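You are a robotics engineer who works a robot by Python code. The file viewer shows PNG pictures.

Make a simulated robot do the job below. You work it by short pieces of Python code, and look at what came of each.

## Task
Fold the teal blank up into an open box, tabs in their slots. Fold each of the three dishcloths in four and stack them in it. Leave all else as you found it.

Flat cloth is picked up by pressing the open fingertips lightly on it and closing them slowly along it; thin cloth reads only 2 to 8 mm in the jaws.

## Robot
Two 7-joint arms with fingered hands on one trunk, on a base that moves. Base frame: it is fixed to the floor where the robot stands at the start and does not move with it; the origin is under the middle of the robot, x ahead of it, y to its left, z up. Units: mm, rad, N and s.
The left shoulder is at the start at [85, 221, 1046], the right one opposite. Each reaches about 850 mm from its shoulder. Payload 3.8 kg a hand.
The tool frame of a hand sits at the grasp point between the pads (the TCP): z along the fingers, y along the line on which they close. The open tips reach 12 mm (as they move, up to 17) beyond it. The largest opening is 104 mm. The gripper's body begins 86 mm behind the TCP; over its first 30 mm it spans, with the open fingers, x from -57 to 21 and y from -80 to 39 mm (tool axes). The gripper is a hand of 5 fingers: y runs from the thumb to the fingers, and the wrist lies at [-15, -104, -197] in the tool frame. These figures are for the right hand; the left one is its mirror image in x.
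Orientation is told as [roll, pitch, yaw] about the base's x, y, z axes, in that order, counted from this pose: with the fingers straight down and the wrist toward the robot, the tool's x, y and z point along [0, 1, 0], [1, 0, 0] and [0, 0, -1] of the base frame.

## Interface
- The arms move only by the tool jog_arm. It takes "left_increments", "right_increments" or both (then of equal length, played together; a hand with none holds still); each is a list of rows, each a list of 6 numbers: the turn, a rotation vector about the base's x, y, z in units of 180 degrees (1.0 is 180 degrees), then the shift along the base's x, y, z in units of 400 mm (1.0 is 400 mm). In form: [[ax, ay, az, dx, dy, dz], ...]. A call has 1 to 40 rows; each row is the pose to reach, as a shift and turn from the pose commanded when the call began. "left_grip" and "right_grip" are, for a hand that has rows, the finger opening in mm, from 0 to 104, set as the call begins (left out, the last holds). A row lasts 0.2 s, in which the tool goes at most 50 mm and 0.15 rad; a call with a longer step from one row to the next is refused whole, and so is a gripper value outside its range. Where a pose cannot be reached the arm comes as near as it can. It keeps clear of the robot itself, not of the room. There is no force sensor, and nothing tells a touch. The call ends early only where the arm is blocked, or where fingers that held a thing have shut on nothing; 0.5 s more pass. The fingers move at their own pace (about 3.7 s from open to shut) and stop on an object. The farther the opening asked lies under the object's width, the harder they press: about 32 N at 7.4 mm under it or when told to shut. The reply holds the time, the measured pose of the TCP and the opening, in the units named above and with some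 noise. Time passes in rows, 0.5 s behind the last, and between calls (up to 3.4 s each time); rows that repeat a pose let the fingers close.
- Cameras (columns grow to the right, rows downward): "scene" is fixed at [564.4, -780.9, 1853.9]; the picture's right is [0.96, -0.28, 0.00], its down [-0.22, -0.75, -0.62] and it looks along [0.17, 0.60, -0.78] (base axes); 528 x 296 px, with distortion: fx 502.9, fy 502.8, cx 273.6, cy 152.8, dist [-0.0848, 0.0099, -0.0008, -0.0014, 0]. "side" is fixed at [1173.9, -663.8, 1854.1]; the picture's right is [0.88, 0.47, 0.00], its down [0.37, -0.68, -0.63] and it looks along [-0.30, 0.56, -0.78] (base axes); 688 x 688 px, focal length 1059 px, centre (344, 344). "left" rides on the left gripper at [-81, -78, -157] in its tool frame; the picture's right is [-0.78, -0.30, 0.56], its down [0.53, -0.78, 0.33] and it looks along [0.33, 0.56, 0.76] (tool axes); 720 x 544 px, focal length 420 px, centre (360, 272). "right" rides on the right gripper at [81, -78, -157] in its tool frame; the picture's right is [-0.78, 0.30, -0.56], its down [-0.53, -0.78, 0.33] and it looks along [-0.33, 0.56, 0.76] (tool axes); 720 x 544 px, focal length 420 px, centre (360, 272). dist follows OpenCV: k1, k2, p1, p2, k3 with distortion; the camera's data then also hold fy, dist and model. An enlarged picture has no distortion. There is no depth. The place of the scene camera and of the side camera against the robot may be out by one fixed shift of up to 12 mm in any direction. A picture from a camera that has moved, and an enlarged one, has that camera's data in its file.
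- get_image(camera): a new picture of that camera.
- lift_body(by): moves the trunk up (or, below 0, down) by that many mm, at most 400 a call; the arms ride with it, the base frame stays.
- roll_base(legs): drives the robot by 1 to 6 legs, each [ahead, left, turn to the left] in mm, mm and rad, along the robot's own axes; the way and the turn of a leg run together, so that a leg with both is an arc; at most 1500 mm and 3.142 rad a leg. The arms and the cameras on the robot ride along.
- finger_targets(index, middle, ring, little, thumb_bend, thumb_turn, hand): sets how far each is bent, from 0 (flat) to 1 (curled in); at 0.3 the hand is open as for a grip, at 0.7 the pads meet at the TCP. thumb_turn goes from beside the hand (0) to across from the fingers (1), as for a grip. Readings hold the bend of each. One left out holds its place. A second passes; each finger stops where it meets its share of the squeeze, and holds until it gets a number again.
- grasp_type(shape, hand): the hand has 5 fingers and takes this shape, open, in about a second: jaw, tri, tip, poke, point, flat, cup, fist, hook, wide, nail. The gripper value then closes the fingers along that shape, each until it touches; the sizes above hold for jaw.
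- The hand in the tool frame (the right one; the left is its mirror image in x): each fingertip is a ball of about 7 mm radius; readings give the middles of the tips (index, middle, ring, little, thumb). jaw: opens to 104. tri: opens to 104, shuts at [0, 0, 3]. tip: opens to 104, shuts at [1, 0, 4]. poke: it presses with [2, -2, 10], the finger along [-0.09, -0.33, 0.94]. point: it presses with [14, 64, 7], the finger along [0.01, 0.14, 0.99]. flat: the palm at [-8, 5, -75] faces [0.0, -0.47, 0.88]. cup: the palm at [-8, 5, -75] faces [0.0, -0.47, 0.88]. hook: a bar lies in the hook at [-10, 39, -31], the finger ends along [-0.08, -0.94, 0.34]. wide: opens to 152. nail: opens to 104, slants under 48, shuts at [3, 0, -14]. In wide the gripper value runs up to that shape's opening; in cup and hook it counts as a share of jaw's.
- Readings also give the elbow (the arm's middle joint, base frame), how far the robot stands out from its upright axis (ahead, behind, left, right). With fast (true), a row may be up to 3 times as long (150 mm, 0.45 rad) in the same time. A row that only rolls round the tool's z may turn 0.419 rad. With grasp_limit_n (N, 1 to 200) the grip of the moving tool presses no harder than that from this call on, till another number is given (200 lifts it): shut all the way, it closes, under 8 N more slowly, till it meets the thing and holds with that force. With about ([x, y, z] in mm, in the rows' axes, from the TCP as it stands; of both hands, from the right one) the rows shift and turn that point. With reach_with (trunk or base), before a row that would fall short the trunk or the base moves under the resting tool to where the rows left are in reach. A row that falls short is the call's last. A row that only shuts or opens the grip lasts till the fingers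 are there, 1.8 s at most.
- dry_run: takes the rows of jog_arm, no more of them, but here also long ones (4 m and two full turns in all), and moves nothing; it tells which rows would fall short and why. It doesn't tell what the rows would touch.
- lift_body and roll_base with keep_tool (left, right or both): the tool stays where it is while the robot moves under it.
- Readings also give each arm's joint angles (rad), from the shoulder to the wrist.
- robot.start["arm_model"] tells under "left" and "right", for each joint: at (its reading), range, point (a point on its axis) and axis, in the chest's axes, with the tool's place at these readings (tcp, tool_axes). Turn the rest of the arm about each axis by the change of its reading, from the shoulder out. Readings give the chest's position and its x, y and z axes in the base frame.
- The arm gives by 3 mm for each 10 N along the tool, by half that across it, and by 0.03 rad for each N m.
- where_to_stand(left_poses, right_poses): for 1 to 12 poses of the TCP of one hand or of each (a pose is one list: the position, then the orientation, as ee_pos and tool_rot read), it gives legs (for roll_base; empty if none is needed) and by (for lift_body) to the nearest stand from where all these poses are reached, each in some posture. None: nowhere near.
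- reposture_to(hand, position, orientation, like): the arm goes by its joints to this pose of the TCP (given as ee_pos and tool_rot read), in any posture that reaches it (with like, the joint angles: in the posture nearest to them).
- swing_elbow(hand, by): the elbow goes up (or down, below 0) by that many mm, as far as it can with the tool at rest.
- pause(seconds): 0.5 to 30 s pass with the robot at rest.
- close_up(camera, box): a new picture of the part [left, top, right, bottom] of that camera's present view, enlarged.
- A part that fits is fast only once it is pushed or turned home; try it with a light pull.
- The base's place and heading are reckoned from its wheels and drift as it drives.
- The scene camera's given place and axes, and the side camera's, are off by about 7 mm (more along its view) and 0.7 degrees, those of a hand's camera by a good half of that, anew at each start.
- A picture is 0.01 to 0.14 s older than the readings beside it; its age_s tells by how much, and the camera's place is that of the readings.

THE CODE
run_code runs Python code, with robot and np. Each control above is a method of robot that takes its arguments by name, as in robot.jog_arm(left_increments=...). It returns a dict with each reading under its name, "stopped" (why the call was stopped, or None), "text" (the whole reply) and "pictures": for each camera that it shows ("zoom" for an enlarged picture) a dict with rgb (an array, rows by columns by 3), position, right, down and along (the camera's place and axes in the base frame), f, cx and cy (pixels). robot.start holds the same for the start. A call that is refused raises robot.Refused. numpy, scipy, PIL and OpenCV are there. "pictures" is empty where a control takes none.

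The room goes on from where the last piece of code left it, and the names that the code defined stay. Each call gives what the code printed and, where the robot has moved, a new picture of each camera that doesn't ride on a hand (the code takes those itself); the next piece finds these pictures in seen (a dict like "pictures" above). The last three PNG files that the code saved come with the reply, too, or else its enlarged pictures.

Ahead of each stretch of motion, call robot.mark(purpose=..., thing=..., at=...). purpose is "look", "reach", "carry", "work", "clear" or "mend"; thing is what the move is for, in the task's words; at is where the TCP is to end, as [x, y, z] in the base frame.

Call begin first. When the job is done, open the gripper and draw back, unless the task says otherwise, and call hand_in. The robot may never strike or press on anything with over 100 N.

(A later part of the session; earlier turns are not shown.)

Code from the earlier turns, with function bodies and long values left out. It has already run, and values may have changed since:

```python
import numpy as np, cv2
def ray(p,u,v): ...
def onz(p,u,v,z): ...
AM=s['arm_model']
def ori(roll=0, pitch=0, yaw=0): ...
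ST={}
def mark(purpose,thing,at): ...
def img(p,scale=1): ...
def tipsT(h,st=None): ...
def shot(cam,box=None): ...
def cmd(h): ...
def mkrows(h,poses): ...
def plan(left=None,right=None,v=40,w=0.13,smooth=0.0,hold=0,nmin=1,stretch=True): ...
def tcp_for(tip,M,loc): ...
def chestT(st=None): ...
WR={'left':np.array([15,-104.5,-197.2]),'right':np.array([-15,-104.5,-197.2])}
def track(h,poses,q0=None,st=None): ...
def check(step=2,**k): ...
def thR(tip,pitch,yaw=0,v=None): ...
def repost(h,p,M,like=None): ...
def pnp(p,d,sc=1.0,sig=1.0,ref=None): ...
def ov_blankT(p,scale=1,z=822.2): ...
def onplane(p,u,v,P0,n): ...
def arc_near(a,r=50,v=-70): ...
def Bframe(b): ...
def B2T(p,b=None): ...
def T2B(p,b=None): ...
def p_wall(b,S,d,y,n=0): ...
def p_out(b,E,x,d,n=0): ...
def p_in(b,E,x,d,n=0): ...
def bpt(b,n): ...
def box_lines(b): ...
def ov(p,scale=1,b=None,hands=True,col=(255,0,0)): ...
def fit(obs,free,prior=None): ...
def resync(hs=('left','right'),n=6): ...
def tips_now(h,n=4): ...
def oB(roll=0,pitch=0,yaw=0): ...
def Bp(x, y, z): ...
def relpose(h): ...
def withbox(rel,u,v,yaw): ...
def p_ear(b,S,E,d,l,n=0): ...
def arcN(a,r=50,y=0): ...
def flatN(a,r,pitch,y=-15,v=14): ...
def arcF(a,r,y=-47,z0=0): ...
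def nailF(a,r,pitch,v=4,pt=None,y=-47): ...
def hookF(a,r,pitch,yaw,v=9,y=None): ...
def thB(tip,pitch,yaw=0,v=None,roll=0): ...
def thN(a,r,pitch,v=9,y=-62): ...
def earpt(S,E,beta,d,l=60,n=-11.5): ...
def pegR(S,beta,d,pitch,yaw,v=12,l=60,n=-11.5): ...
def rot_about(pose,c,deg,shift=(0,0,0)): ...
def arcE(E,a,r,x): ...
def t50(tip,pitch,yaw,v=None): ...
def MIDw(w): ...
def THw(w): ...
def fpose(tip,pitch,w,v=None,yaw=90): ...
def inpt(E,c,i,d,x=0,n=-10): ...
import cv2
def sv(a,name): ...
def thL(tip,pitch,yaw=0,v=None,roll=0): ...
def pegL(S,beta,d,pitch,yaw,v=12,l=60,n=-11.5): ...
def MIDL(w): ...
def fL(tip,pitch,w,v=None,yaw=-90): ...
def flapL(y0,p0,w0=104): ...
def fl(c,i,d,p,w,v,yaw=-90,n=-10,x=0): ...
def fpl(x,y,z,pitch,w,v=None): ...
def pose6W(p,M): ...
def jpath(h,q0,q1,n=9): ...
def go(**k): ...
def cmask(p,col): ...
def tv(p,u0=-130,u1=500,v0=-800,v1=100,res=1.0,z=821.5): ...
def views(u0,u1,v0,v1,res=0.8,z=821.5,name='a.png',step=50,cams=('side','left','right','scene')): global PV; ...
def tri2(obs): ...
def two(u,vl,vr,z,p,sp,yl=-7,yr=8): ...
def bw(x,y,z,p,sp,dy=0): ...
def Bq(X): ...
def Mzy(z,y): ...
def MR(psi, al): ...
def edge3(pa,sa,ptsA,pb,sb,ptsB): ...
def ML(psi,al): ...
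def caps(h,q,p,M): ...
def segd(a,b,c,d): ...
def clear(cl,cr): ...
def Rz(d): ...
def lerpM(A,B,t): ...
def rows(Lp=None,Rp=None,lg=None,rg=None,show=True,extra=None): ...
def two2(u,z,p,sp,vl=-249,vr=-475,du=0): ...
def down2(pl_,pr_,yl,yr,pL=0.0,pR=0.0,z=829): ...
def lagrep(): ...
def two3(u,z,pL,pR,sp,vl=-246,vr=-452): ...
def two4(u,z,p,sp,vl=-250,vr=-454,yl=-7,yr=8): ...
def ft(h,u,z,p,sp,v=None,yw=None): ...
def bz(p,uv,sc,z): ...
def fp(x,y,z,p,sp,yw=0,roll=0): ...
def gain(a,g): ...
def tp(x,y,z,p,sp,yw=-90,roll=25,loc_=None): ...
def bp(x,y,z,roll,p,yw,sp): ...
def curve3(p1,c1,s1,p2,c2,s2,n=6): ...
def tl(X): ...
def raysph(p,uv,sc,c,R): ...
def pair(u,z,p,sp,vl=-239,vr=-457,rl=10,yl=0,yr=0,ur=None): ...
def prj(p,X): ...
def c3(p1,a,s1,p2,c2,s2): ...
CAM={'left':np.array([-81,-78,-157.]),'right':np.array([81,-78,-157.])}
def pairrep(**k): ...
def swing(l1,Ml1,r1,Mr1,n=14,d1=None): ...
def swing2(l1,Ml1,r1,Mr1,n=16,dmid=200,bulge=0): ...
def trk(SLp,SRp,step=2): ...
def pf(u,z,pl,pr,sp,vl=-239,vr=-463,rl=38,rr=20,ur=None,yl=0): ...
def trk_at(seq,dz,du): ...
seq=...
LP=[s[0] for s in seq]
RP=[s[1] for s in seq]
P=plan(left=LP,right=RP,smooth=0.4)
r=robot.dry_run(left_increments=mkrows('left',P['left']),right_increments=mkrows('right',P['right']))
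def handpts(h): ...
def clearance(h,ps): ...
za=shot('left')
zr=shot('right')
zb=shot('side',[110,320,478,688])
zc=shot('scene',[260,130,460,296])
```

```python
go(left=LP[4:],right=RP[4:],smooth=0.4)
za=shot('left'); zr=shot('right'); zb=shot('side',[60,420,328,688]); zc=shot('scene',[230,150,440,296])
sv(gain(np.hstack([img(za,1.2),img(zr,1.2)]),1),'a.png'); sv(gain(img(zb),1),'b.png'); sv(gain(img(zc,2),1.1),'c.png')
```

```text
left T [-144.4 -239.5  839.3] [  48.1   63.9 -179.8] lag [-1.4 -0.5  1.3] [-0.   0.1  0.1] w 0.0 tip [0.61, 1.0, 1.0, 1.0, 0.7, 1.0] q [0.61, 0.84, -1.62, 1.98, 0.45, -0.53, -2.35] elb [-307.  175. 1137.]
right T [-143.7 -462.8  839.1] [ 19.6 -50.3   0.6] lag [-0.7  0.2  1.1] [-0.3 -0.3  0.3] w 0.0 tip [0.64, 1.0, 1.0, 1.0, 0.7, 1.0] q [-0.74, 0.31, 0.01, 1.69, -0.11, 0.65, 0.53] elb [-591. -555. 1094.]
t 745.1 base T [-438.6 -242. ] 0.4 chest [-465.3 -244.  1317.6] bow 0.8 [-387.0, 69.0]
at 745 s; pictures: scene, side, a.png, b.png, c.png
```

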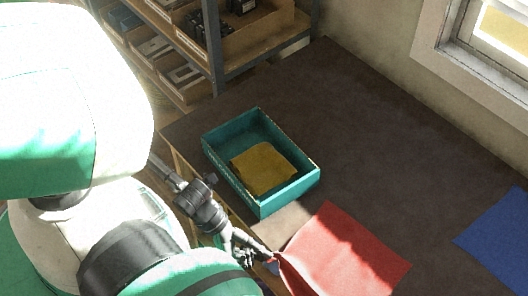

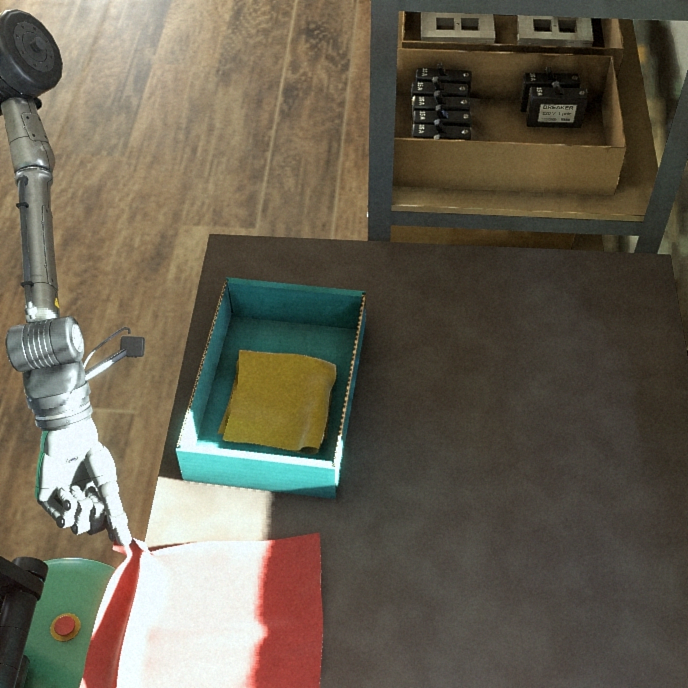

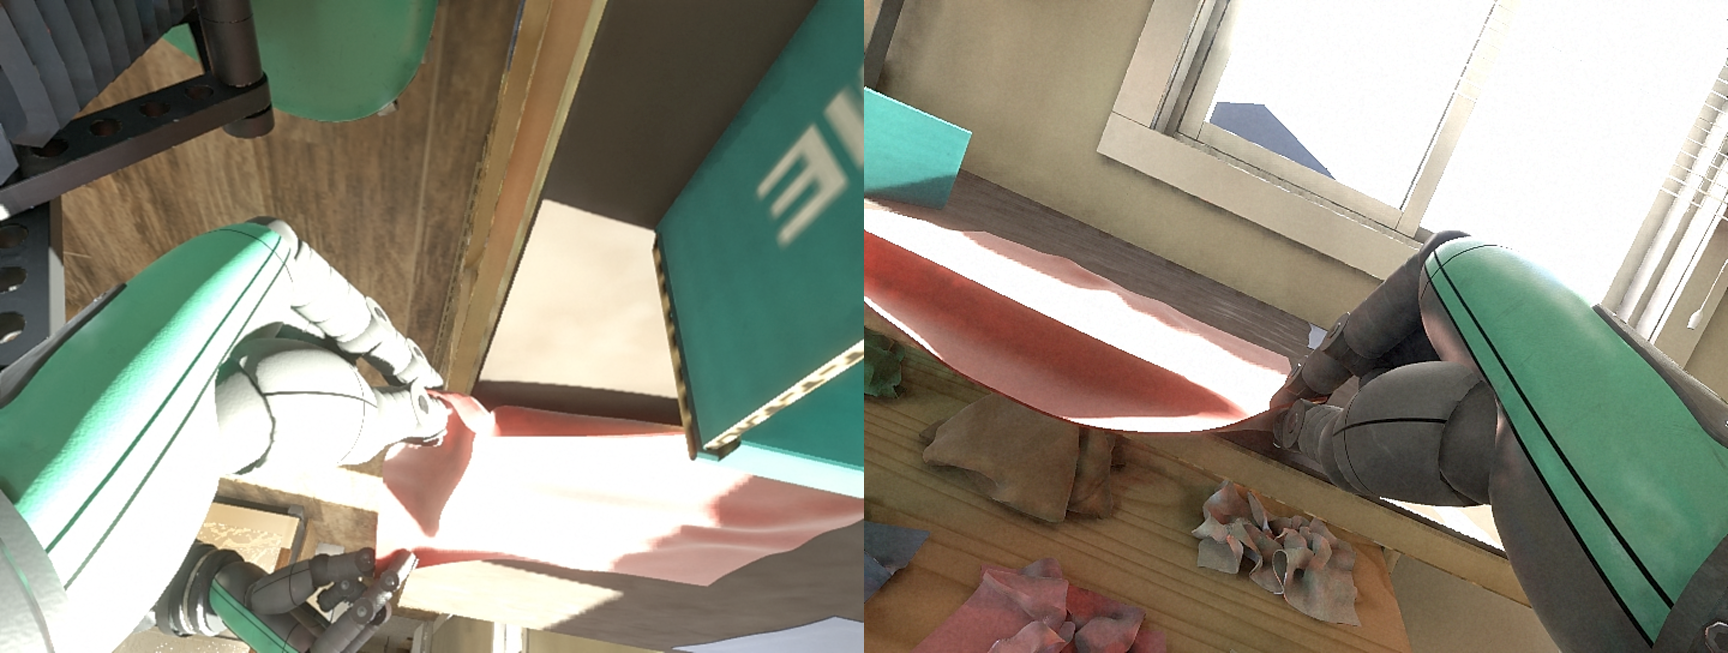

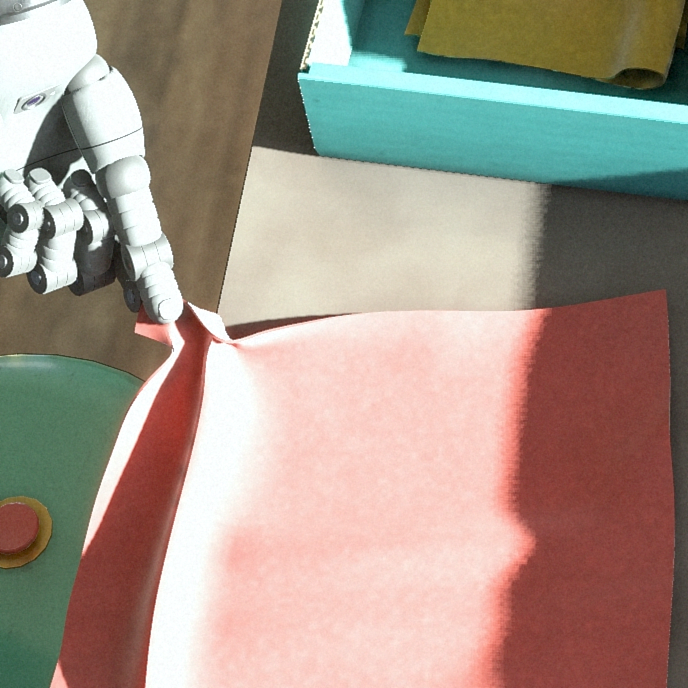

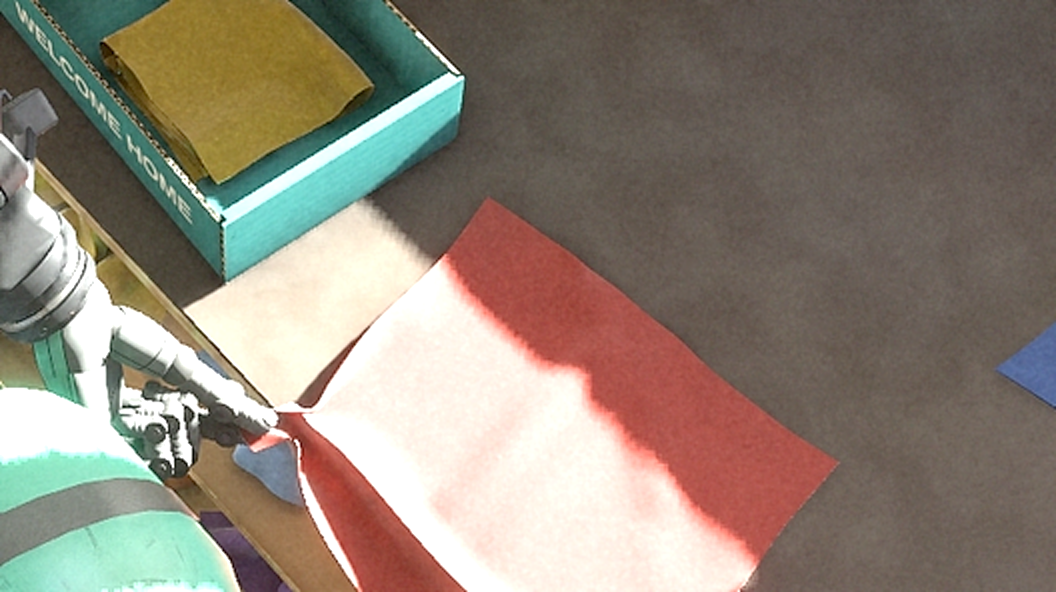

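```python
mark('clear','red dishcloth corner',[-175,-205,865])
p,M=cmd('left')
try: rows(Lp=[(p,M)]*3,lg=26)
except Exception as e: print(e)
go(left=[(p-30*M[:,2]+np.array([0,0,-4]),M,12),(p-60*M[:,2]+np.array([0,0,5]),M,18)],smooth=0.4)
za=shot('left'); zr=shot('right'); zb=shot('side',[60,480,268,688]); zc=shot('scene',[230,200,370,296])
sv(gain(np.hstack([img(za,1.2),img(zr,1.2)]),1),'a.png'); sv(gain(img(zb),1),'b.png'); sv(gain(img(zc,2),1.0),'c.png')
```

```text
left T [-144.  -239.5  838.9] [  48.1   63.8 -179.8] lag [-1.  -0.5  0.9] [-0.   0.2  0.2] w 28.5 tip [0.59, 0.93, 0.95, 0.96, 0.58, 1.0] q [0.61, 0.83, -1.62, 1.98, 0.45, -0.53, -2.35] elb [-307.  175. 1137.]
right T [-143.3 -462.7  839.1] [ 19.6 -50.2   0.6] lag [-0.3  0.3  1.1] [-0.3 -0.2  0.3] w 0.0 tip [0.64, 1.0, 1.0, 1.0, 0.7, 1.0] q [-0.74, 0.31, 0.01, 1.7, -0.11, 0.65, 0.53] elb [-591. -555. 1094.]
t 746.6 base T [-438.6 -242. ] 0.4 chest [-465.2 -244.  1317.6] bow 0.8 [-387.0, 69.0]
left T [-180.  -194.3  862.1] [  48.1   63.8 -179.7] lag [-1.   0.2  1.5] [-0.   0.2  0.2] w 28.5 tip [0.59, 0.93, 0.95, 0.96, 0.58, 1.0] q [0.57, 1.04, -1.62, 2.17, 0.38, -0.5, -2.34] elb [-340.  216. 1170.]
right T [-143.4 -462.8  839.1] [ 19.6 -50.2   0.6] lag [-0.4  0.2  1.1] [-0.3 -0.2  0.3] w 0.0 tip [0.64, 1.0, 1.0, 1.0, 0.7, 1.0] q [-0.74, 0.31, 0.01, 1.69, -0.11, 0.65, 0.53] elb [-591. -555. 1094.]
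t 748.1 base T [-438.6 -242. ] 0.4 chest [-465.2 -244.1 1317.6] bow 0.8 [-387.0, 69.0]
at 748 s; pictures: scene, side, a.png, b.png, c.png
```

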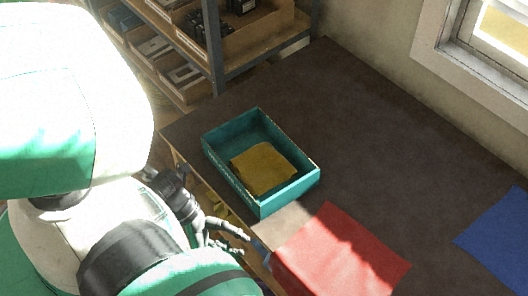

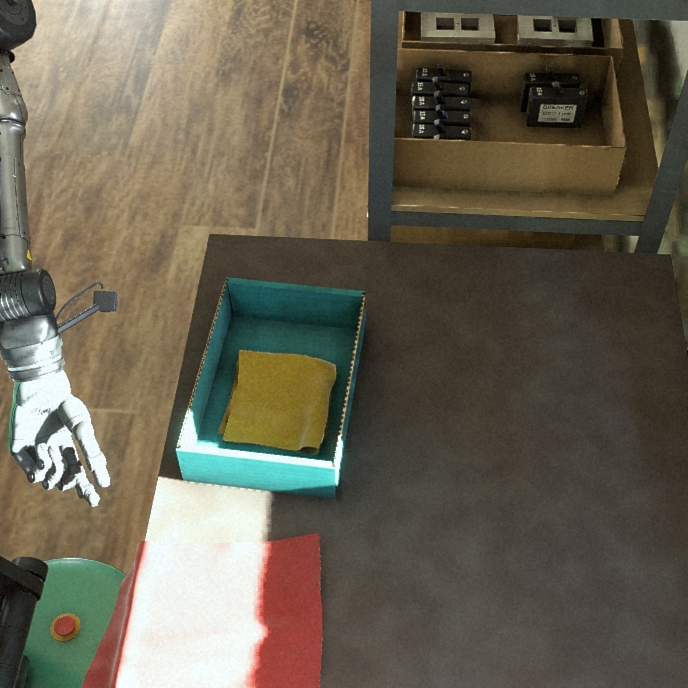

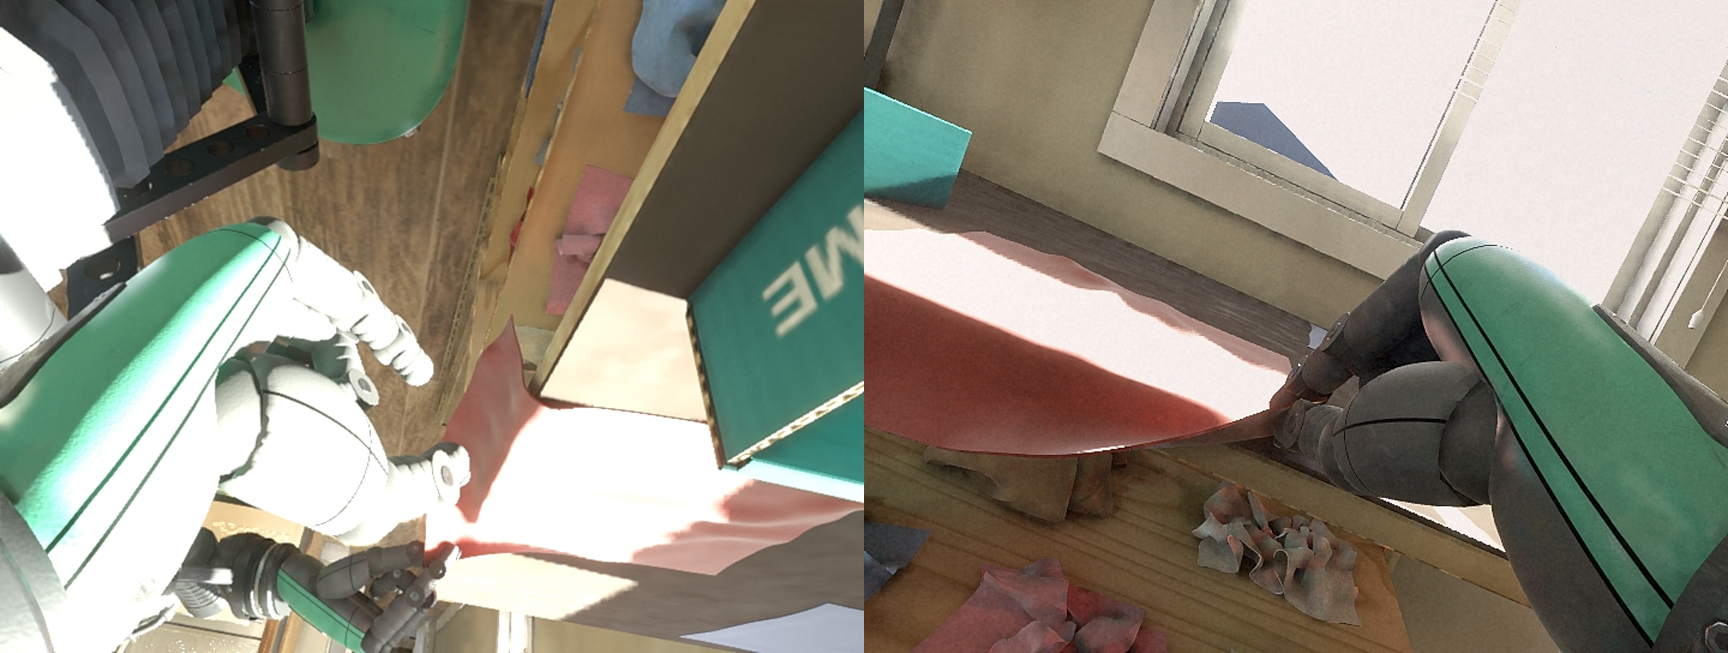

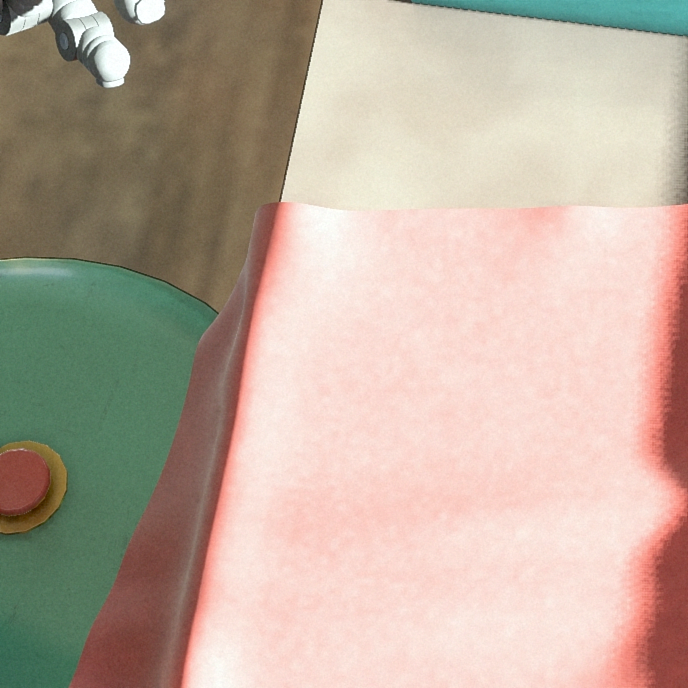

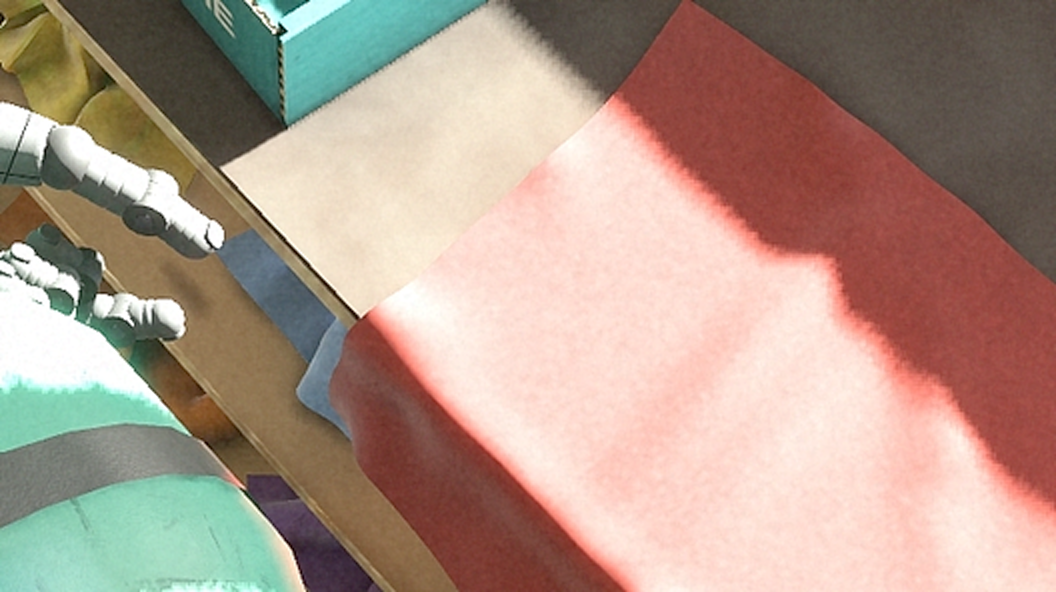

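```python
z1=shot('left',[340,200,560,400]); sv(gain(img(z1,1.4),1.2),'a.png')
z2=shot('scene',[150,130,330,296]); sv(gain(img(z2,2),1.3),'c.png')
def onu(p,uv,sc,u):
    o,d=ray(p,uv[0]/sc,uv[1]/sc); return (o+d*(u-o[0])/d[0]).round(1)
print('rim top',onz(za,545/1.2,398/1.2,820).round(1),onz(za,604/1.2,278/1.2,820).round(1))
print('rim bottom',onu(za,(530,388),1.2,-124),onu(za,(590,268),1.2,-124))
for u in (-128,-133,-138): print('corner',onu(za,(513,314),1.2,u))
print('shelf',onu(za,(505,240),1.2,-124),onu(za,(520,100),1.2,-124),onu(za,(490,240),1.2,-124))
print('scene shelf',onu(zc,(150,330),2,-124),onu(zc,(300,500),2,-124))
```

```text
rim top [-120.4 -235.1  820. ] [-124.5 -149.1  820. ]
rim bottom [-124.  -251.   805.6] [-124. -162.  802.]
corner [-128.  -289.2  723.2]
corner [-133.  -264.5  744.6]
corner [-138.  -239.9  766. ]
shelf [-124.  -374.9  551. ] [-124.  -353.8  300.4] [-124.  -503.8  409.1]
scene shelf [-124.   -85.9  584.9] [-124.  -192.5  583.3]
at 749 s; pictures: a.png, c.png
```

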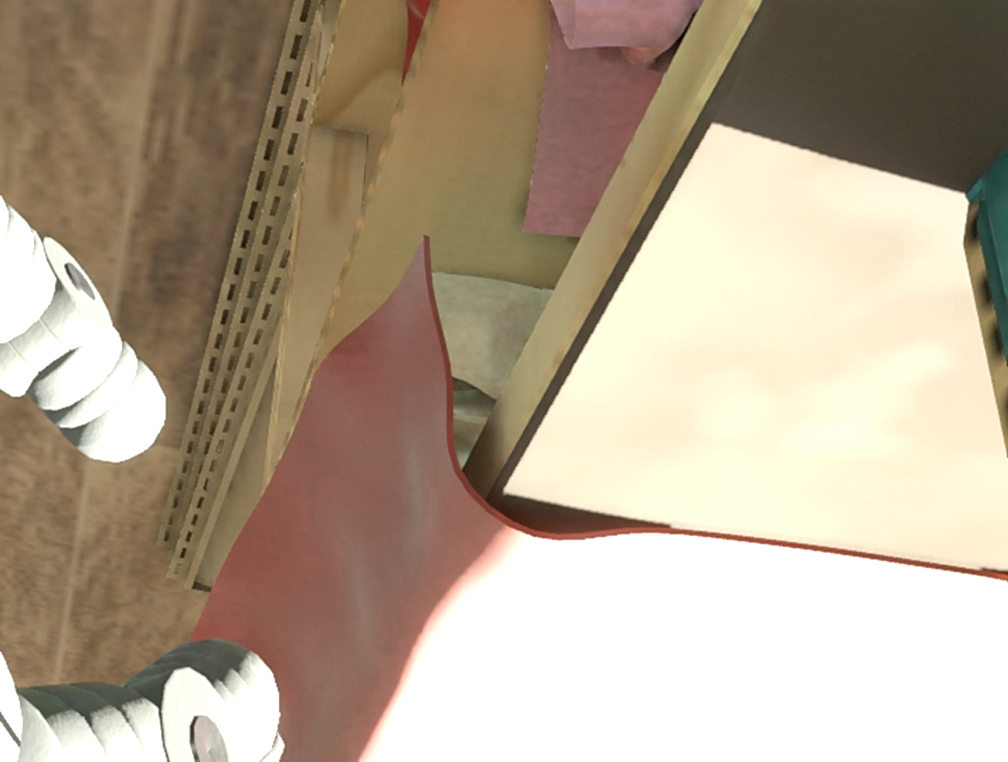

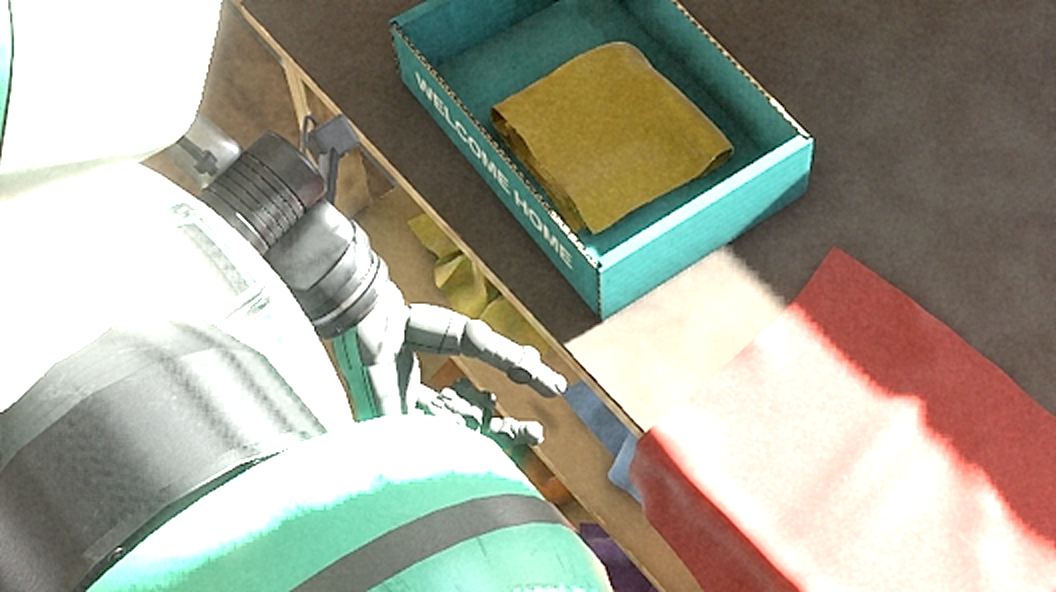

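```python
Mg=ori(52,138,-180); print(Mg.round(2))
con=np.array([-140,-249,789.]); tg=con-4*Mg[:,2]
LP=[([-185,-185,825],ori(50,100,-180),10),(tg+np.array([-2,58,-10]),Mg,10)]
LP2=[(tg+np.array([4,22,-5]),Mg,12),(tg,Mg,8)]
check(step=2,left=LP+LP2,smooth=0.5)
P=plan(left=LP+LP2,smooth=0.5)
for p,M in P['left'][::2]+[P['left'][-1]]:
    X=p+handpts('left')@M.T; m=X[:,0]>-130
    print(p.round(),'pts past rim plane:',[x.round().tolist() for x in X[m]])
r=robot.dry_run(left_increments=mkrows('left',P['left'])); print(r['text'][:400])
```

```text
[[-0.5  0.7  0.4]
 [-0.6  0.  -0.8]
 [-0.6 -0.7  0.5]]
left
  0 [-180. -193.  854.] [0.42, 1.04, -1.54, 2.13, 0.12, -0.45, -2.27] err 0.0 elb [-362.  221. 1159.] d 354
  2 [-183. -189.  840.] [0.05, 0.98, -1.26, 2.02, -0.45, -0.35, -2.1] err 0.0 elb [-416.  210. 1131.] d 381
  4 [-184. -185.  826.] [-0.48, 0.68, -0.68, 1.85, -0.97, -0.03, -2.14] err 0.1 elb [-524.  151. 1095.] d 422
  6 [-173. -186.  811.] [-0.6, 0.3, -0.34, 1.64, -0.96, 0.34, -2.59] err 0.0 elb [-571.   58. 1071.] d 467
  8 [-161. -187.  797.] [-0.53, 0.04, -0.12, 1.39, -1.0, 0.68, -2.9] err 0.0 elb [-556.  -10. 1052.] d 514
  10 [-148. -188.  783.] [-0.3, -0.39, 0.53, 1.17, -1.57, 1.21, -3.0] err 14.8 elb [-490. -114. 1047.] d 563
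  12 [-141. -202.  779.] [-0.29, -0.39, 0.5, 1.17, -1.57, 1.2, -3.0] err 35.4 elb [-486. -115. 1047.] d 582
  14 [-138. -223.  782.] [-0.31, -0.4, 0.43, 1.19, -1.55, 1.14, -3.0] err 37.8 elb [-490. -120. 1049.] d 581
  16 [-140. -239.  786.] [-0.34, -0.4, 0.37, 1.21, -1.53, 1.1, -3.0] err 39.7 elb [-497. -121. 1051.] d 579
  17 [-142. -246.  787.] [-0.35, -0.4, 0.34, 1.22, -1.52, 1.08, -3.0] err 40.7 elb [-500. -122. 1053.] d 578
[-180. -193.  854.] pts past rim plane: []
[-183. -189.  840.] pts past rim plane: []
[-184. -185.  826.] pts past rim plane: []
[-173. -186.  811.] pts past rim plane: []
[-161. -187.  797.] pts past rim plane: []
[-148. -188.  783.] pts past rim plane: [[-121.0, -140.0, 737.0]]
[-141. -202.  779.] pts past rim plane: [[-124.0, -201.0, 776.0], [-122.0, -175.0, 753.0], [-111.0, -154.0, 735.0], [-123.0, -120.0, 717.0]]
[-138. -223.  782.] pts past rim plane: [[-129.0, -232.0, 770.0], [-121.0, -222.0, 779.0], [-118.0, -196.0, 756.0], [-107.0, -176.0, 739.0], [-120.0, -142.0, 721.0]]
[-140. -239.  786.] pts past rim plane: [[-123.0, -238.0, 782.0], [-121.0, -211.0, 760.0], [-110.0, -191.0, 742.0], [-122.0, -157.0, 724.0]]
[-142. -246.  787.] pts past rim plane: [[-124.0, -245.0, 784.0], [-122.0, -219.0, 761.0], [-111.0, -198.0, 743.0], [-123.0, -164.0, 726.0]]
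left hand would fall short: row 5, 6, 7, 8, 9, 10, 11, 12, 13, 14, 15, 16, 17, 18 (row 5: the arm would meet the robot's body; short by 7.0 mm and 0.122 rad; the last pose is in reach with the trunk moved by -250.0 mm; with reach_with the robot looks for a place from which the rows are in reach)
left fingertips at the last pose, as now bent (base frame): [[710.0, -301.0, 776.0], [654.0, -286.0, 76
at 749 s; pictures: scene, side
```

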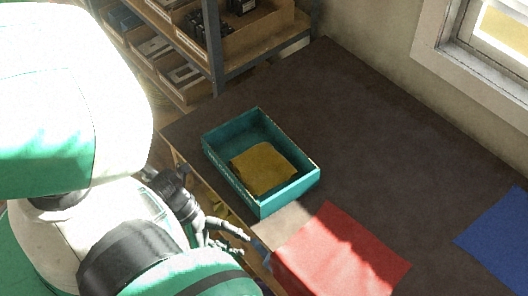

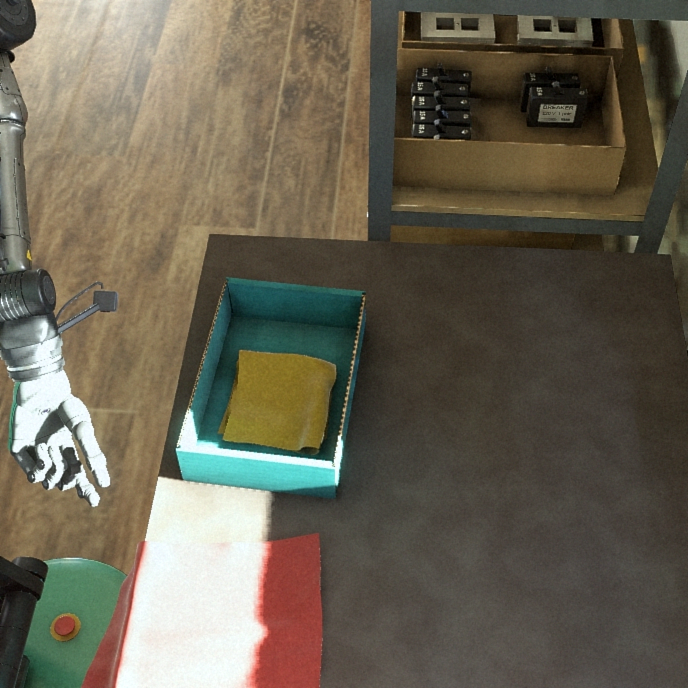

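```python
def ikall(h,p,M,n=30,dz=0,du=0,seed=0):
    rs=np.random.RandomState(seed); rng=np.array(AM[h]['range']); sols=[]
    for i in range(n):
        q0=rng[:,0]+np.ptp(rng,axis=1)*(0.1+0.8*rs.rand(7)); q0[:4]=[0.3*rs.randn(),0.6+0.2*rs.randn(),-1.0+0.5*rs.randn(),1.5]
        q0=np.clip(q0,rng[:,0]+.05,rng[:,1]-.05)
        o=track(h,[(np.array(p,float)-[du,0,dz],M)]*3,q0=q0)[-1]
        if o[1]<1: sols.append(o)
    return sols
for roll,p_ in [(52,138),(60,125),(70,125)]:
    M=ori(roll,p_,-180); print(roll,p_,'wrist',(con+M@WR['left']).round())
    for o in sorted(ikall('left',con-4*M[:,2],M,n=16),key=lambda o:o[0][6]): print('   ',np.round(o[0],2).tolist(),o[2].round(),round(o[3]))
```

```text
52 138 wrist [-307. -103.  760.]
    [0.44, 0.31, -2.01, 0.95, -1.67, -1.2, -1.07] [-324.   49. 1051.] 578
    [0.26, 0.36, -1.64, 0.95, -2.01, -1.05, -1.03] [-363.   59. 1042.] 578
    [0.25, 0.36, -1.61, 0.95, -2.04, -1.04, -1.02] [-366.   59. 1041.] 578
    [0.16, 0.35, -1.43, 0.95, -2.22, -0.97, -0.97] [-386.   58. 1037.] 578
    [0.14, 0.35, -1.4, 0.95, -2.25, -0.96, -0.97] [-389.   57. 1036.] 578
    [-0.28, -0.15, -0.03, 0.95, 2.25, -0.96, -0.24] [-486.  -62. 1033.] 578
    [-0.28, -0.2, 0.06, 0.95, 2.15, -1.0, -0.22] [-485.  -73. 1035.] 578
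    [0.24, 0.36, -1.59, 0.95, 1.08, 1.03, 2.13] [-368.   59. 1040.] 578
    [0.2, 0.36, -1.52, 0.95, 1.02, 1.01, 2.14] [-376.   59. 1039.] 578
    [0.13, 0.35, -1.38, 0.95, 0.87, 0.96, 2.19] [-391.   57. 1036.] 578
    [-0.06, 0.27, -0.94, 0.95, 0.37, 0.85, 2.37] [-436.   38. 1029.] 578
    [-0.12, 0.22, -0.8, 0.95, 0.17, 0.83, 2.46] [-449.   27. 1028.] 578
    [-0.17, 0.16, -0.65, 0.95, -0.04, 0.83, 2.55] [-462.   13. 1027.] 578
60 125 wrist [-291.  -86.  811.]
    [-0.4, -0.0, -0.2, 1.3, -1.13, 0.64, -2.92] [-522.  -23. 1039.] 530
    [-0.42, -0.08, -0.1, 1.3, -1.27, 0.71, -2.88] [-524.  -44. 1041.] 530
    [-0.42, -0.12, -0.06, 1.3, -1.33, 0.74, -2.86] [-525.  -53. 1042.] 530
    [0.48, 0.54, -1.88, 1.3, -1.69, -0.82, -1.15] [-321.  110. 1076.] 530
    [0.31, 0.56, -1.62, 1.3, -1.91, -0.69, -1.1] [-357.  115. 1065.] 530
    [0.24, 0.56, -1.52, 1.3, -2.0, -0.64, -1.07] [-370.  115. 1062.] 530
    [0.16, 0.55, -1.38, 1.3, -2.14, -0.59, -1.02] [-388.  113. 1057.] 530
    [0.14, 0.55, -1.36, 1.3, -2.17, -0.58, -1.01] [-392.  112. 1056.] 530
    [-0.41, -0.02, -0.18, 1.3, 1.98, -0.66, 0.23] [-523.  -28. 1039.] 530
    [-0.42, -0.13, -0.04, 1.3, 1.79, -0.75, 0.28] [-525.  -57. 1042.] 530
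    [0.29, 0.56, -1.59, 1.3, 1.21, 0.68, 2.05] [-361.  115. 1064.] 530
    [0.27, 0.56, -1.57, 1.3, 1.19, 0.67, 2.05] [-364.  115. 1063.] 530
    [0.18, 0.56, -1.42, 1.3, 1.04, 0.6, 2.1] [-383.  114. 1058.] 530
    [-0.05, 0.49, -1.04, 1.3, 0.53, 0.47, 2.37] [-434.   97. 1047.] 530
    [-0.13, 0.44, -0.91, 1.3, 0.29, 0.44, 2.53] [-452.   87. 1043.] 530
    [-0.19, 0.39, -0.79, 1.3, 0.05, 0.42, 2.68] [-467.   75. 1041.] 530
70 125 wrist [-267.  -69.  828.]
    [-0.3, 0.28, -0.49, 1.37, -0.99, 0.47, -2.87] [-493.   49. 1038.] 519
    [-0.36, 0.14, -0.31, 1.37, -1.27, 0.59, -2.75] [-509.   14. 1036.] 519
    [-0.37, 0.08, -0.24, 1.37, -1.36, 0.65, -2.73] [-514.   -1. 1036.] 519
    [0.57, 0.6, -1.93, 1.37, -1.73, -0.67, -1.17] [-304.  125. 1093.] 519
    [0.42, 0.63, -1.7, 1.37, -1.93, -0.56, -1.12] [-335.  132. 1082.] 519
    [0.31, 0.63, -1.54, 1.37, -2.09, -0.49, -1.05] [-356.  132. 1076.] 519
    [0.24, 0.63, -1.43, 1.37, -2.22, -0.45, -0.99] [-370.  131. 1071.] 519
    [0.24, 0.63, -1.43, 1.37, -2.22, -0.45, -0.99] [-370.  131. 1071.] 519
    [-0.36, 0.14, -0.3, 1.37, 1.87, -0.59, 0.39] [-510.   13. 1036.] 519
    [-0.39, -0.02, -0.12, 1.37, 1.65, -0.73, 0.43] [-518.  -26. 1037.] 519
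    [0.4, 0.63, -1.67, 1.37, 1.18, 0.55, 2.03] [-339.  132. 1081.] 519
    [0.39, 0.63, -1.65, 1.37, 1.17, 0.54, 2.04] [-341.  132. 1080.] 519
    [0.29, 0.63, -1.5, 1.37, 1.01, 0.48, 2.11] [-361.  132. 1074.] 519
    [0.07, 0.59, -1.18, 1.37, 0.53, 0.36, 2.39] [-404.  123. 1060.] 519
    [-0.01, 0.55, -1.05, 1.37, 0.27, 0.34, 2.58] [-422.  116. 1055.] 519
    [-0.06, 0.53, -0.97, 1.37, 0.08, 0.33, 2.71] [-433.  109. 1052.] 519
at 749 s; pictures: none, as the robot has not moved
```

```python
def dry(left=None,right=None,**k):
    P=plan(left=left,right=right,**k); r=robot.dry_run(**{h+'_increments':mkrows(h,P[h]) for h in P}); t=r['text'].split('\n')[0]; return len(list(P.values())[0]),t[:330],r
for roll,p_,mid in [(52,138,75),(60,130,80),(60,125,60),(70,125,85),(65,135,90)]:
    M=ori(roll,p_,-180); tg=con-4*M[:,2]
    LP=[([-165,-190,835],ori(mid,85,-180),12),(tg+np.array([-4,55,-4]),ori((mid+roll)/2,p_-8,-180),12),(tg+np.array([4,22,-5]),M,12),(tg,M,8)]
    n,t,r=dry(left=LP,smooth=0.5); print(roll,p_,mid,n,t)
print([k for k in r.keys()])
```

```text
52 138 75 17 left hand would fall short: row 11, 12, 13, 14, 15, 16, 17 (row 11: the arm would meet the robot's body; short by 8.0 mm and 0.122 rad; the last pose is in reach with the trunk moved by -250.0 mm; with reach_with the robot looks for a place from which the rows are in reach)
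60 130 80 16 left hand would fall short: row 12, 13, 14, 15, 16 (row 12: the arm would meet the robot's body; short by 13.0 mm and 0.087 rad; the last pose is in reach with the trunk moved by -150.0 mm; with reach_with the robot looks for a place from which the rows are in reach)
60 125 60 14 left hand would fall short: row 8, 9, 10, 11, 12, 13, 14 (row 8: the arm would meet the robot's body; short by 9.0 mm and 0.105 rad; the last pose is in reach with the trunk moved by -150.0 mm; with reach_with the robot looks for a place from which the rows are in reach)
70 125 85 16 left hand would fall short: row 14, 15, 16 (row 14: the arm would meet the robot's body; short by 10.0 mm and 0.017 rad; the last pose is in reach with the trunk moved by -50.0 mm; with reach_with the robot looks for a place from which the rows are in reach)
65 135 90 18 left hand would fall short: row 15, 16, 17, 18 (row 15: the arm would meet the robot's body; short by 13.0 mm and 0.105 rad; the last pose is in reach with the trunk moved by -150.0 mm; with reach_with the robot looks for a place from which the rows are in reach)
['stopped', 'text', 'left hand would fall short', 'left fingertips at the last pose, as now bent (base frame)', 'pictures']
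at 749 s; pictures: scene, side
```

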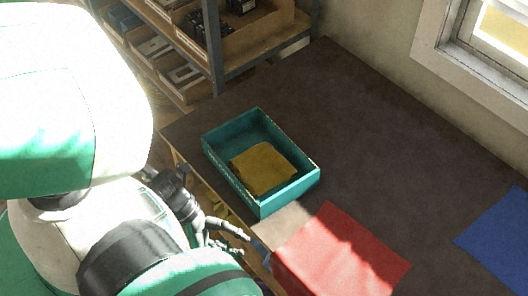

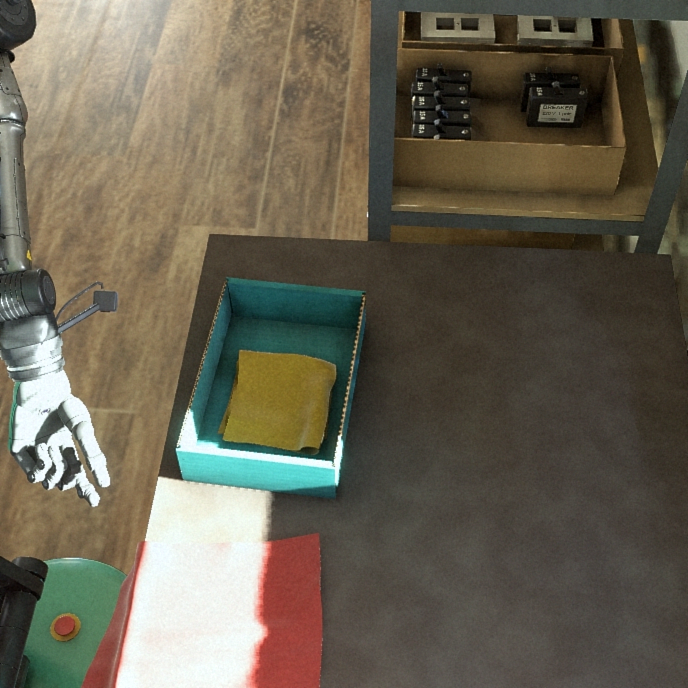

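```python
import io,contextlib
res=[]
for (r0,p0),(r1,p1,z1_) in [((78,120),(62,112,803)),((78,120),(55,105,806)),((78,120),(50,95,812)),((80,122),(65,115,803)),((78,120),(45,85,820))]:
    LP=[([-165,-190,835],ori(70,90,-180),12),([-138,-200,803],ori(r0,p0,-180),12),([-134,-246,800],ori(r0,p0,-180),12),([-155,-246,z1_],ori(r1,p1,-180),8)]
    n,t,r=dry(left=LP,smooth=0.3); print((r0,p0),(r1,p1,z1_),n,t[:200], 'wrist',(np.array(LP[-1][0])+LP[-1][1]@WR['left']).round())
```

```text
(78, 120) (62, 112, 803) 16 every row is in reach wrist [-292.  -79.  860.]
(78, 120) (55, 105, 806) 17 left hand would fall short: row 17 (row 17: the arm would meet the robot's body; short by 3.0 mm and 0.052 rad; the last pose is in reach with the trunk moved by -50.0 mm; with reach_with the robot lo wrist [-303.  -93.  874.]
(78, 120) (50, 95, 812) 18 every row is in reach wrist [-302. -105.  904.]
(80, 122) (65, 115, 803) 16 every row is in reach wrist [-287.  -74.  857.]
(78, 120) (45, 85, 820) 19 every row is in reach wrist [-295. -117.  937.]
at 749 s; pictures: scene, side
```

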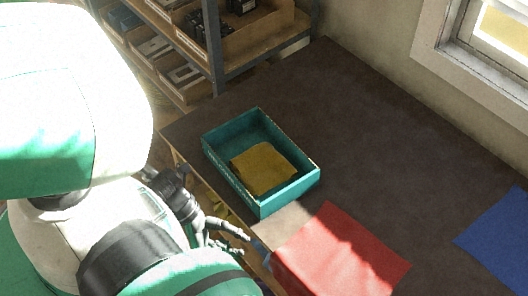

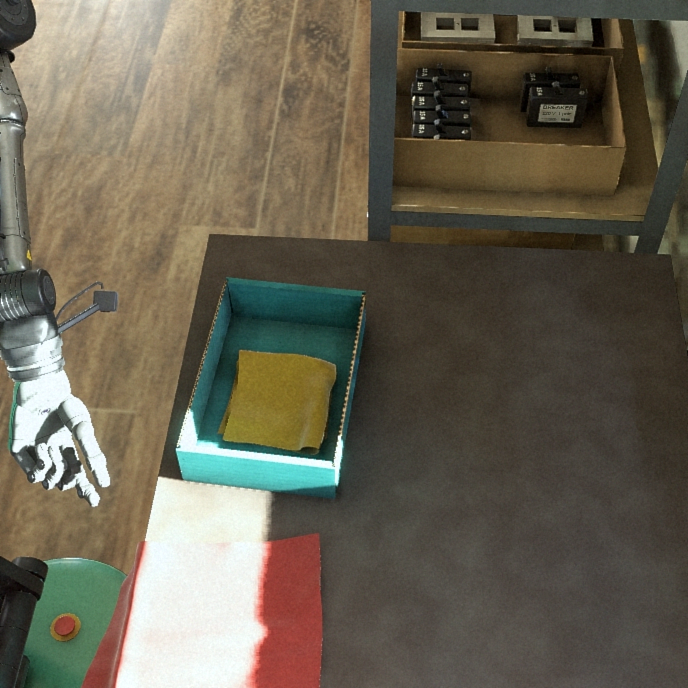

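```python
Me=ori(73,120,-180)
LPa=[([-168,-192,838],ori(66,90,-180),12),(np.array([-134,-246,800])-42*Me[:,2],Me,12)]
LPb=[([-134,-246,800],Me,12)]
LPc=[([-150,-246,804],ori(64,110,-180),7),([-160,-246,824],ori(47,90,-180),7)]
print(dry(left=LPa+LPb+LPc,smooth=0.3)[:2])
mark('reach','red dishcloth corner',[-160,-246,824])
go(left=LPa,smooth=0.4)
z2=shot('left',[330,220,560,440]); sv(gain(img(z2,1.4),1.2),'a.png'); zc=shot('scene',[230,200,370,296]); sv(gain(img(zc,2),1.0),'c.png')
```

```text
(18, 'every row is in reach')
left T [-145.9 -206.3  794.5] [-107.    60.2    0. ] lag [-1.2 -0.5  0.6] [-0.   0.2  0. ] w 28.5 tip [0.59, 0.93, 0.95, 0.96, 0.58, 1.0] q [-0.19, 0.58, -0.74, 1.48, -0.69, 0.34, -2.84] elb [-460.  119. 1063.]
right T [-143.3 -462.7  839.2] [ 19.6 -50.2   0.6] lag [-0.3  0.3  1.2] [-0.3 -0.2  0.3] w 0.0 tip [0.64, 1.0, 1.0, 1.0, 0.7, 1.0] q [-0.74, 0.31, 0.01, 1.69, -0.11, 0.65, 0.53] elb [-591. -555. 1094.]
t 751.0 base T [-438.6 -242. ] 0.4 chest [-465.1 -243.9 1317.8] bow 0.8 [-387.0, 69.0]
at 751 s; pictures: scene, side, a.png, c.png
```

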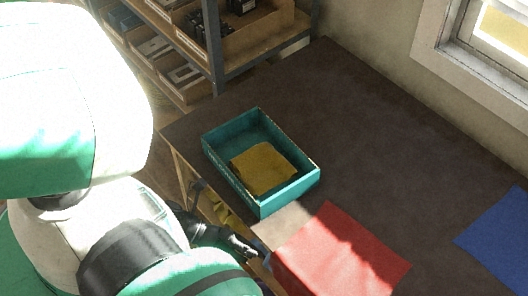

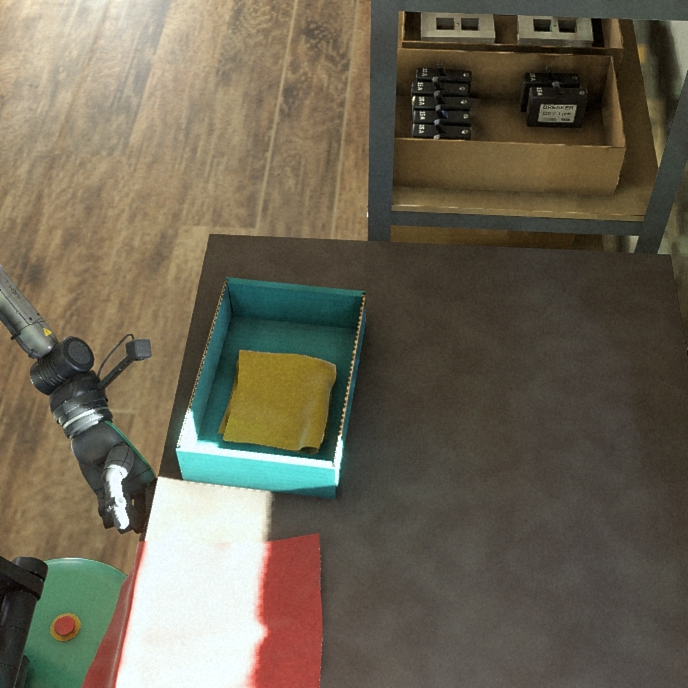

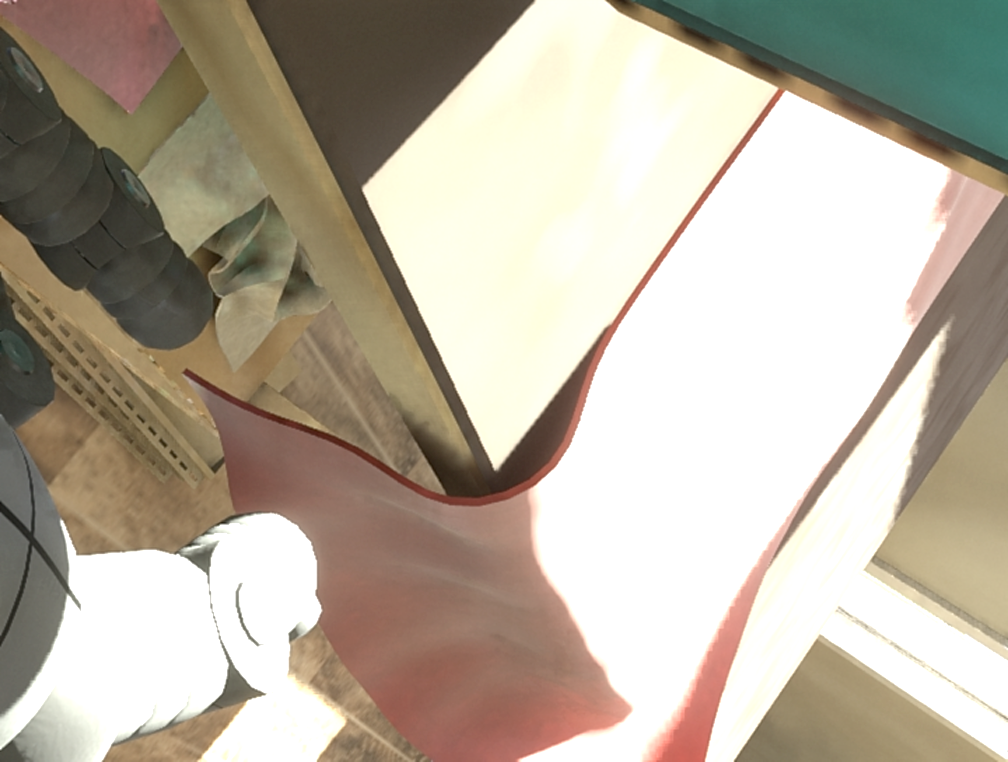

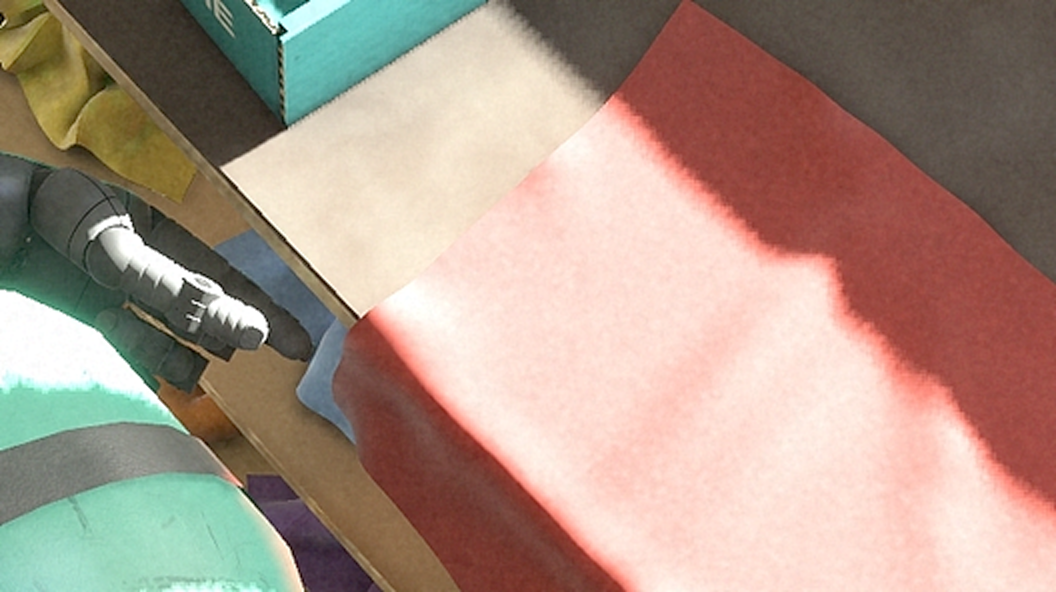

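```python
print('corner',tri2([(z1,(426,237),1.4),(z2,(185,373),1.4)]))
E1=[(426,237),(432,300),(450,380),(452,440),(470,495),(530,535),(620,533),(750,540)]
def onv(p,uv,sc,v):
    o,d=ray(p,uv[0]/sc,uv[1]/sc); return (o+d*(v-o[1])/d[1]).round(1)
for a in [(185,373),(260,410),(350,447),(440,498),(500,497),(560,455),(610,335),(700,205)]:
    print(a,c3(z2,a,1.4,z1,E1,1.4),onv(z2,a,1.4,-236))
print('rim',onz(z2,493/1.4,470/1.4,820).round(1),onz(z2,363/1.4,190/1.4,820).round(1),'under',onu(z2,(400,420),1.4,-124),onu(z2,(250,170),1.4,-124))
print('top edge',c3(z2,(235,510),1.4,z1,[(426,237),(390,300),(325,360),(290,440),(195,640)],1.4),c3(z2,(330,640),1.4,z1,[(426,237),(390,300),(325,360),(290,440),(195,640)],1.4))
print(tipsT('left')[[0,4]].round(1))
```

```text
corner (array([-138.3, -225.7,  778.8]), [1.0, 1.0])
(185, 373) (array([-136.2, -237.6,  772.7]), [0.0, 0.0]) [-136.3 -236.   773.6]
(260, 410) (array([-133.5, -238.9,  786.3]), [0.0, 0.0]) [-133.8 -236.   787.6]
(350, 447) (array([-129. , -245.5,  798.8]), [0.0, 0.0]) [-130.2 -236.   802.6]
(440, 498) (array([-128.5, -235.7,  818. ]), [0.0, 0.0]) [-128.4 -236.   817.9]
(500, 497) (array([-124.4, -230. ,  826.2]), [0.1, 0.1]) [-123.3 -236.   824.6]
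(560, 455) (array([-116.2, -224.2,  830.9]), [0.1, 0.1]) [-113.6 -236.   827.7]
(610, 335) (array([ -97.6, -226.9,  825.8]), [0.1, 0.1]) [ -94.8 -236.   823.1]
(700, 205) (array([ -82.7, -222.6,  826.2]), [6.1, 6.1]) [ -70.4 -236.   822.1]
rim [-119.9 -241.   820. ] [-120.4 -153.8  820. ] under [-124.  -227.9  809.1] [-124.  -156.4  807.3]
top edge (array([-148.4, -223. ,  800.2]), [0.0, 0.0]) (array([-155.1, -148.5,  845.5]), [0.4, 0.4])
[[-134.8 -209.5  777.3]
 [-155.5 -209.6  812.7]]
at 751 s; pictures: none, as the robot has not moved
```

```python
T=tipsT('left'); im=gain(img(z2,1.4),1.2).copy()
for X in T[[0,4]]:
    q=prj(z2,X)*1.4; print(q.round()); cv2.circle(im,(int(q[0]),int(q[1])),5,(0,255,0),-1)
for X in [(-121,-246,783),(-121,-232,781),(-142,-246,819)]:
    q=prj(z2,X)*1.4; cv2.circle(im,(int(q[0]),int(q[1])),int(7.5/np.linalg.norm(np.array(X)-z2['position'])*z2['f']*1.4),(0,0,255),2)
sv(im,'a.png')
```

```text
[151. 310.]
[240. 583.]
at 751 s; pictures: a.png
```

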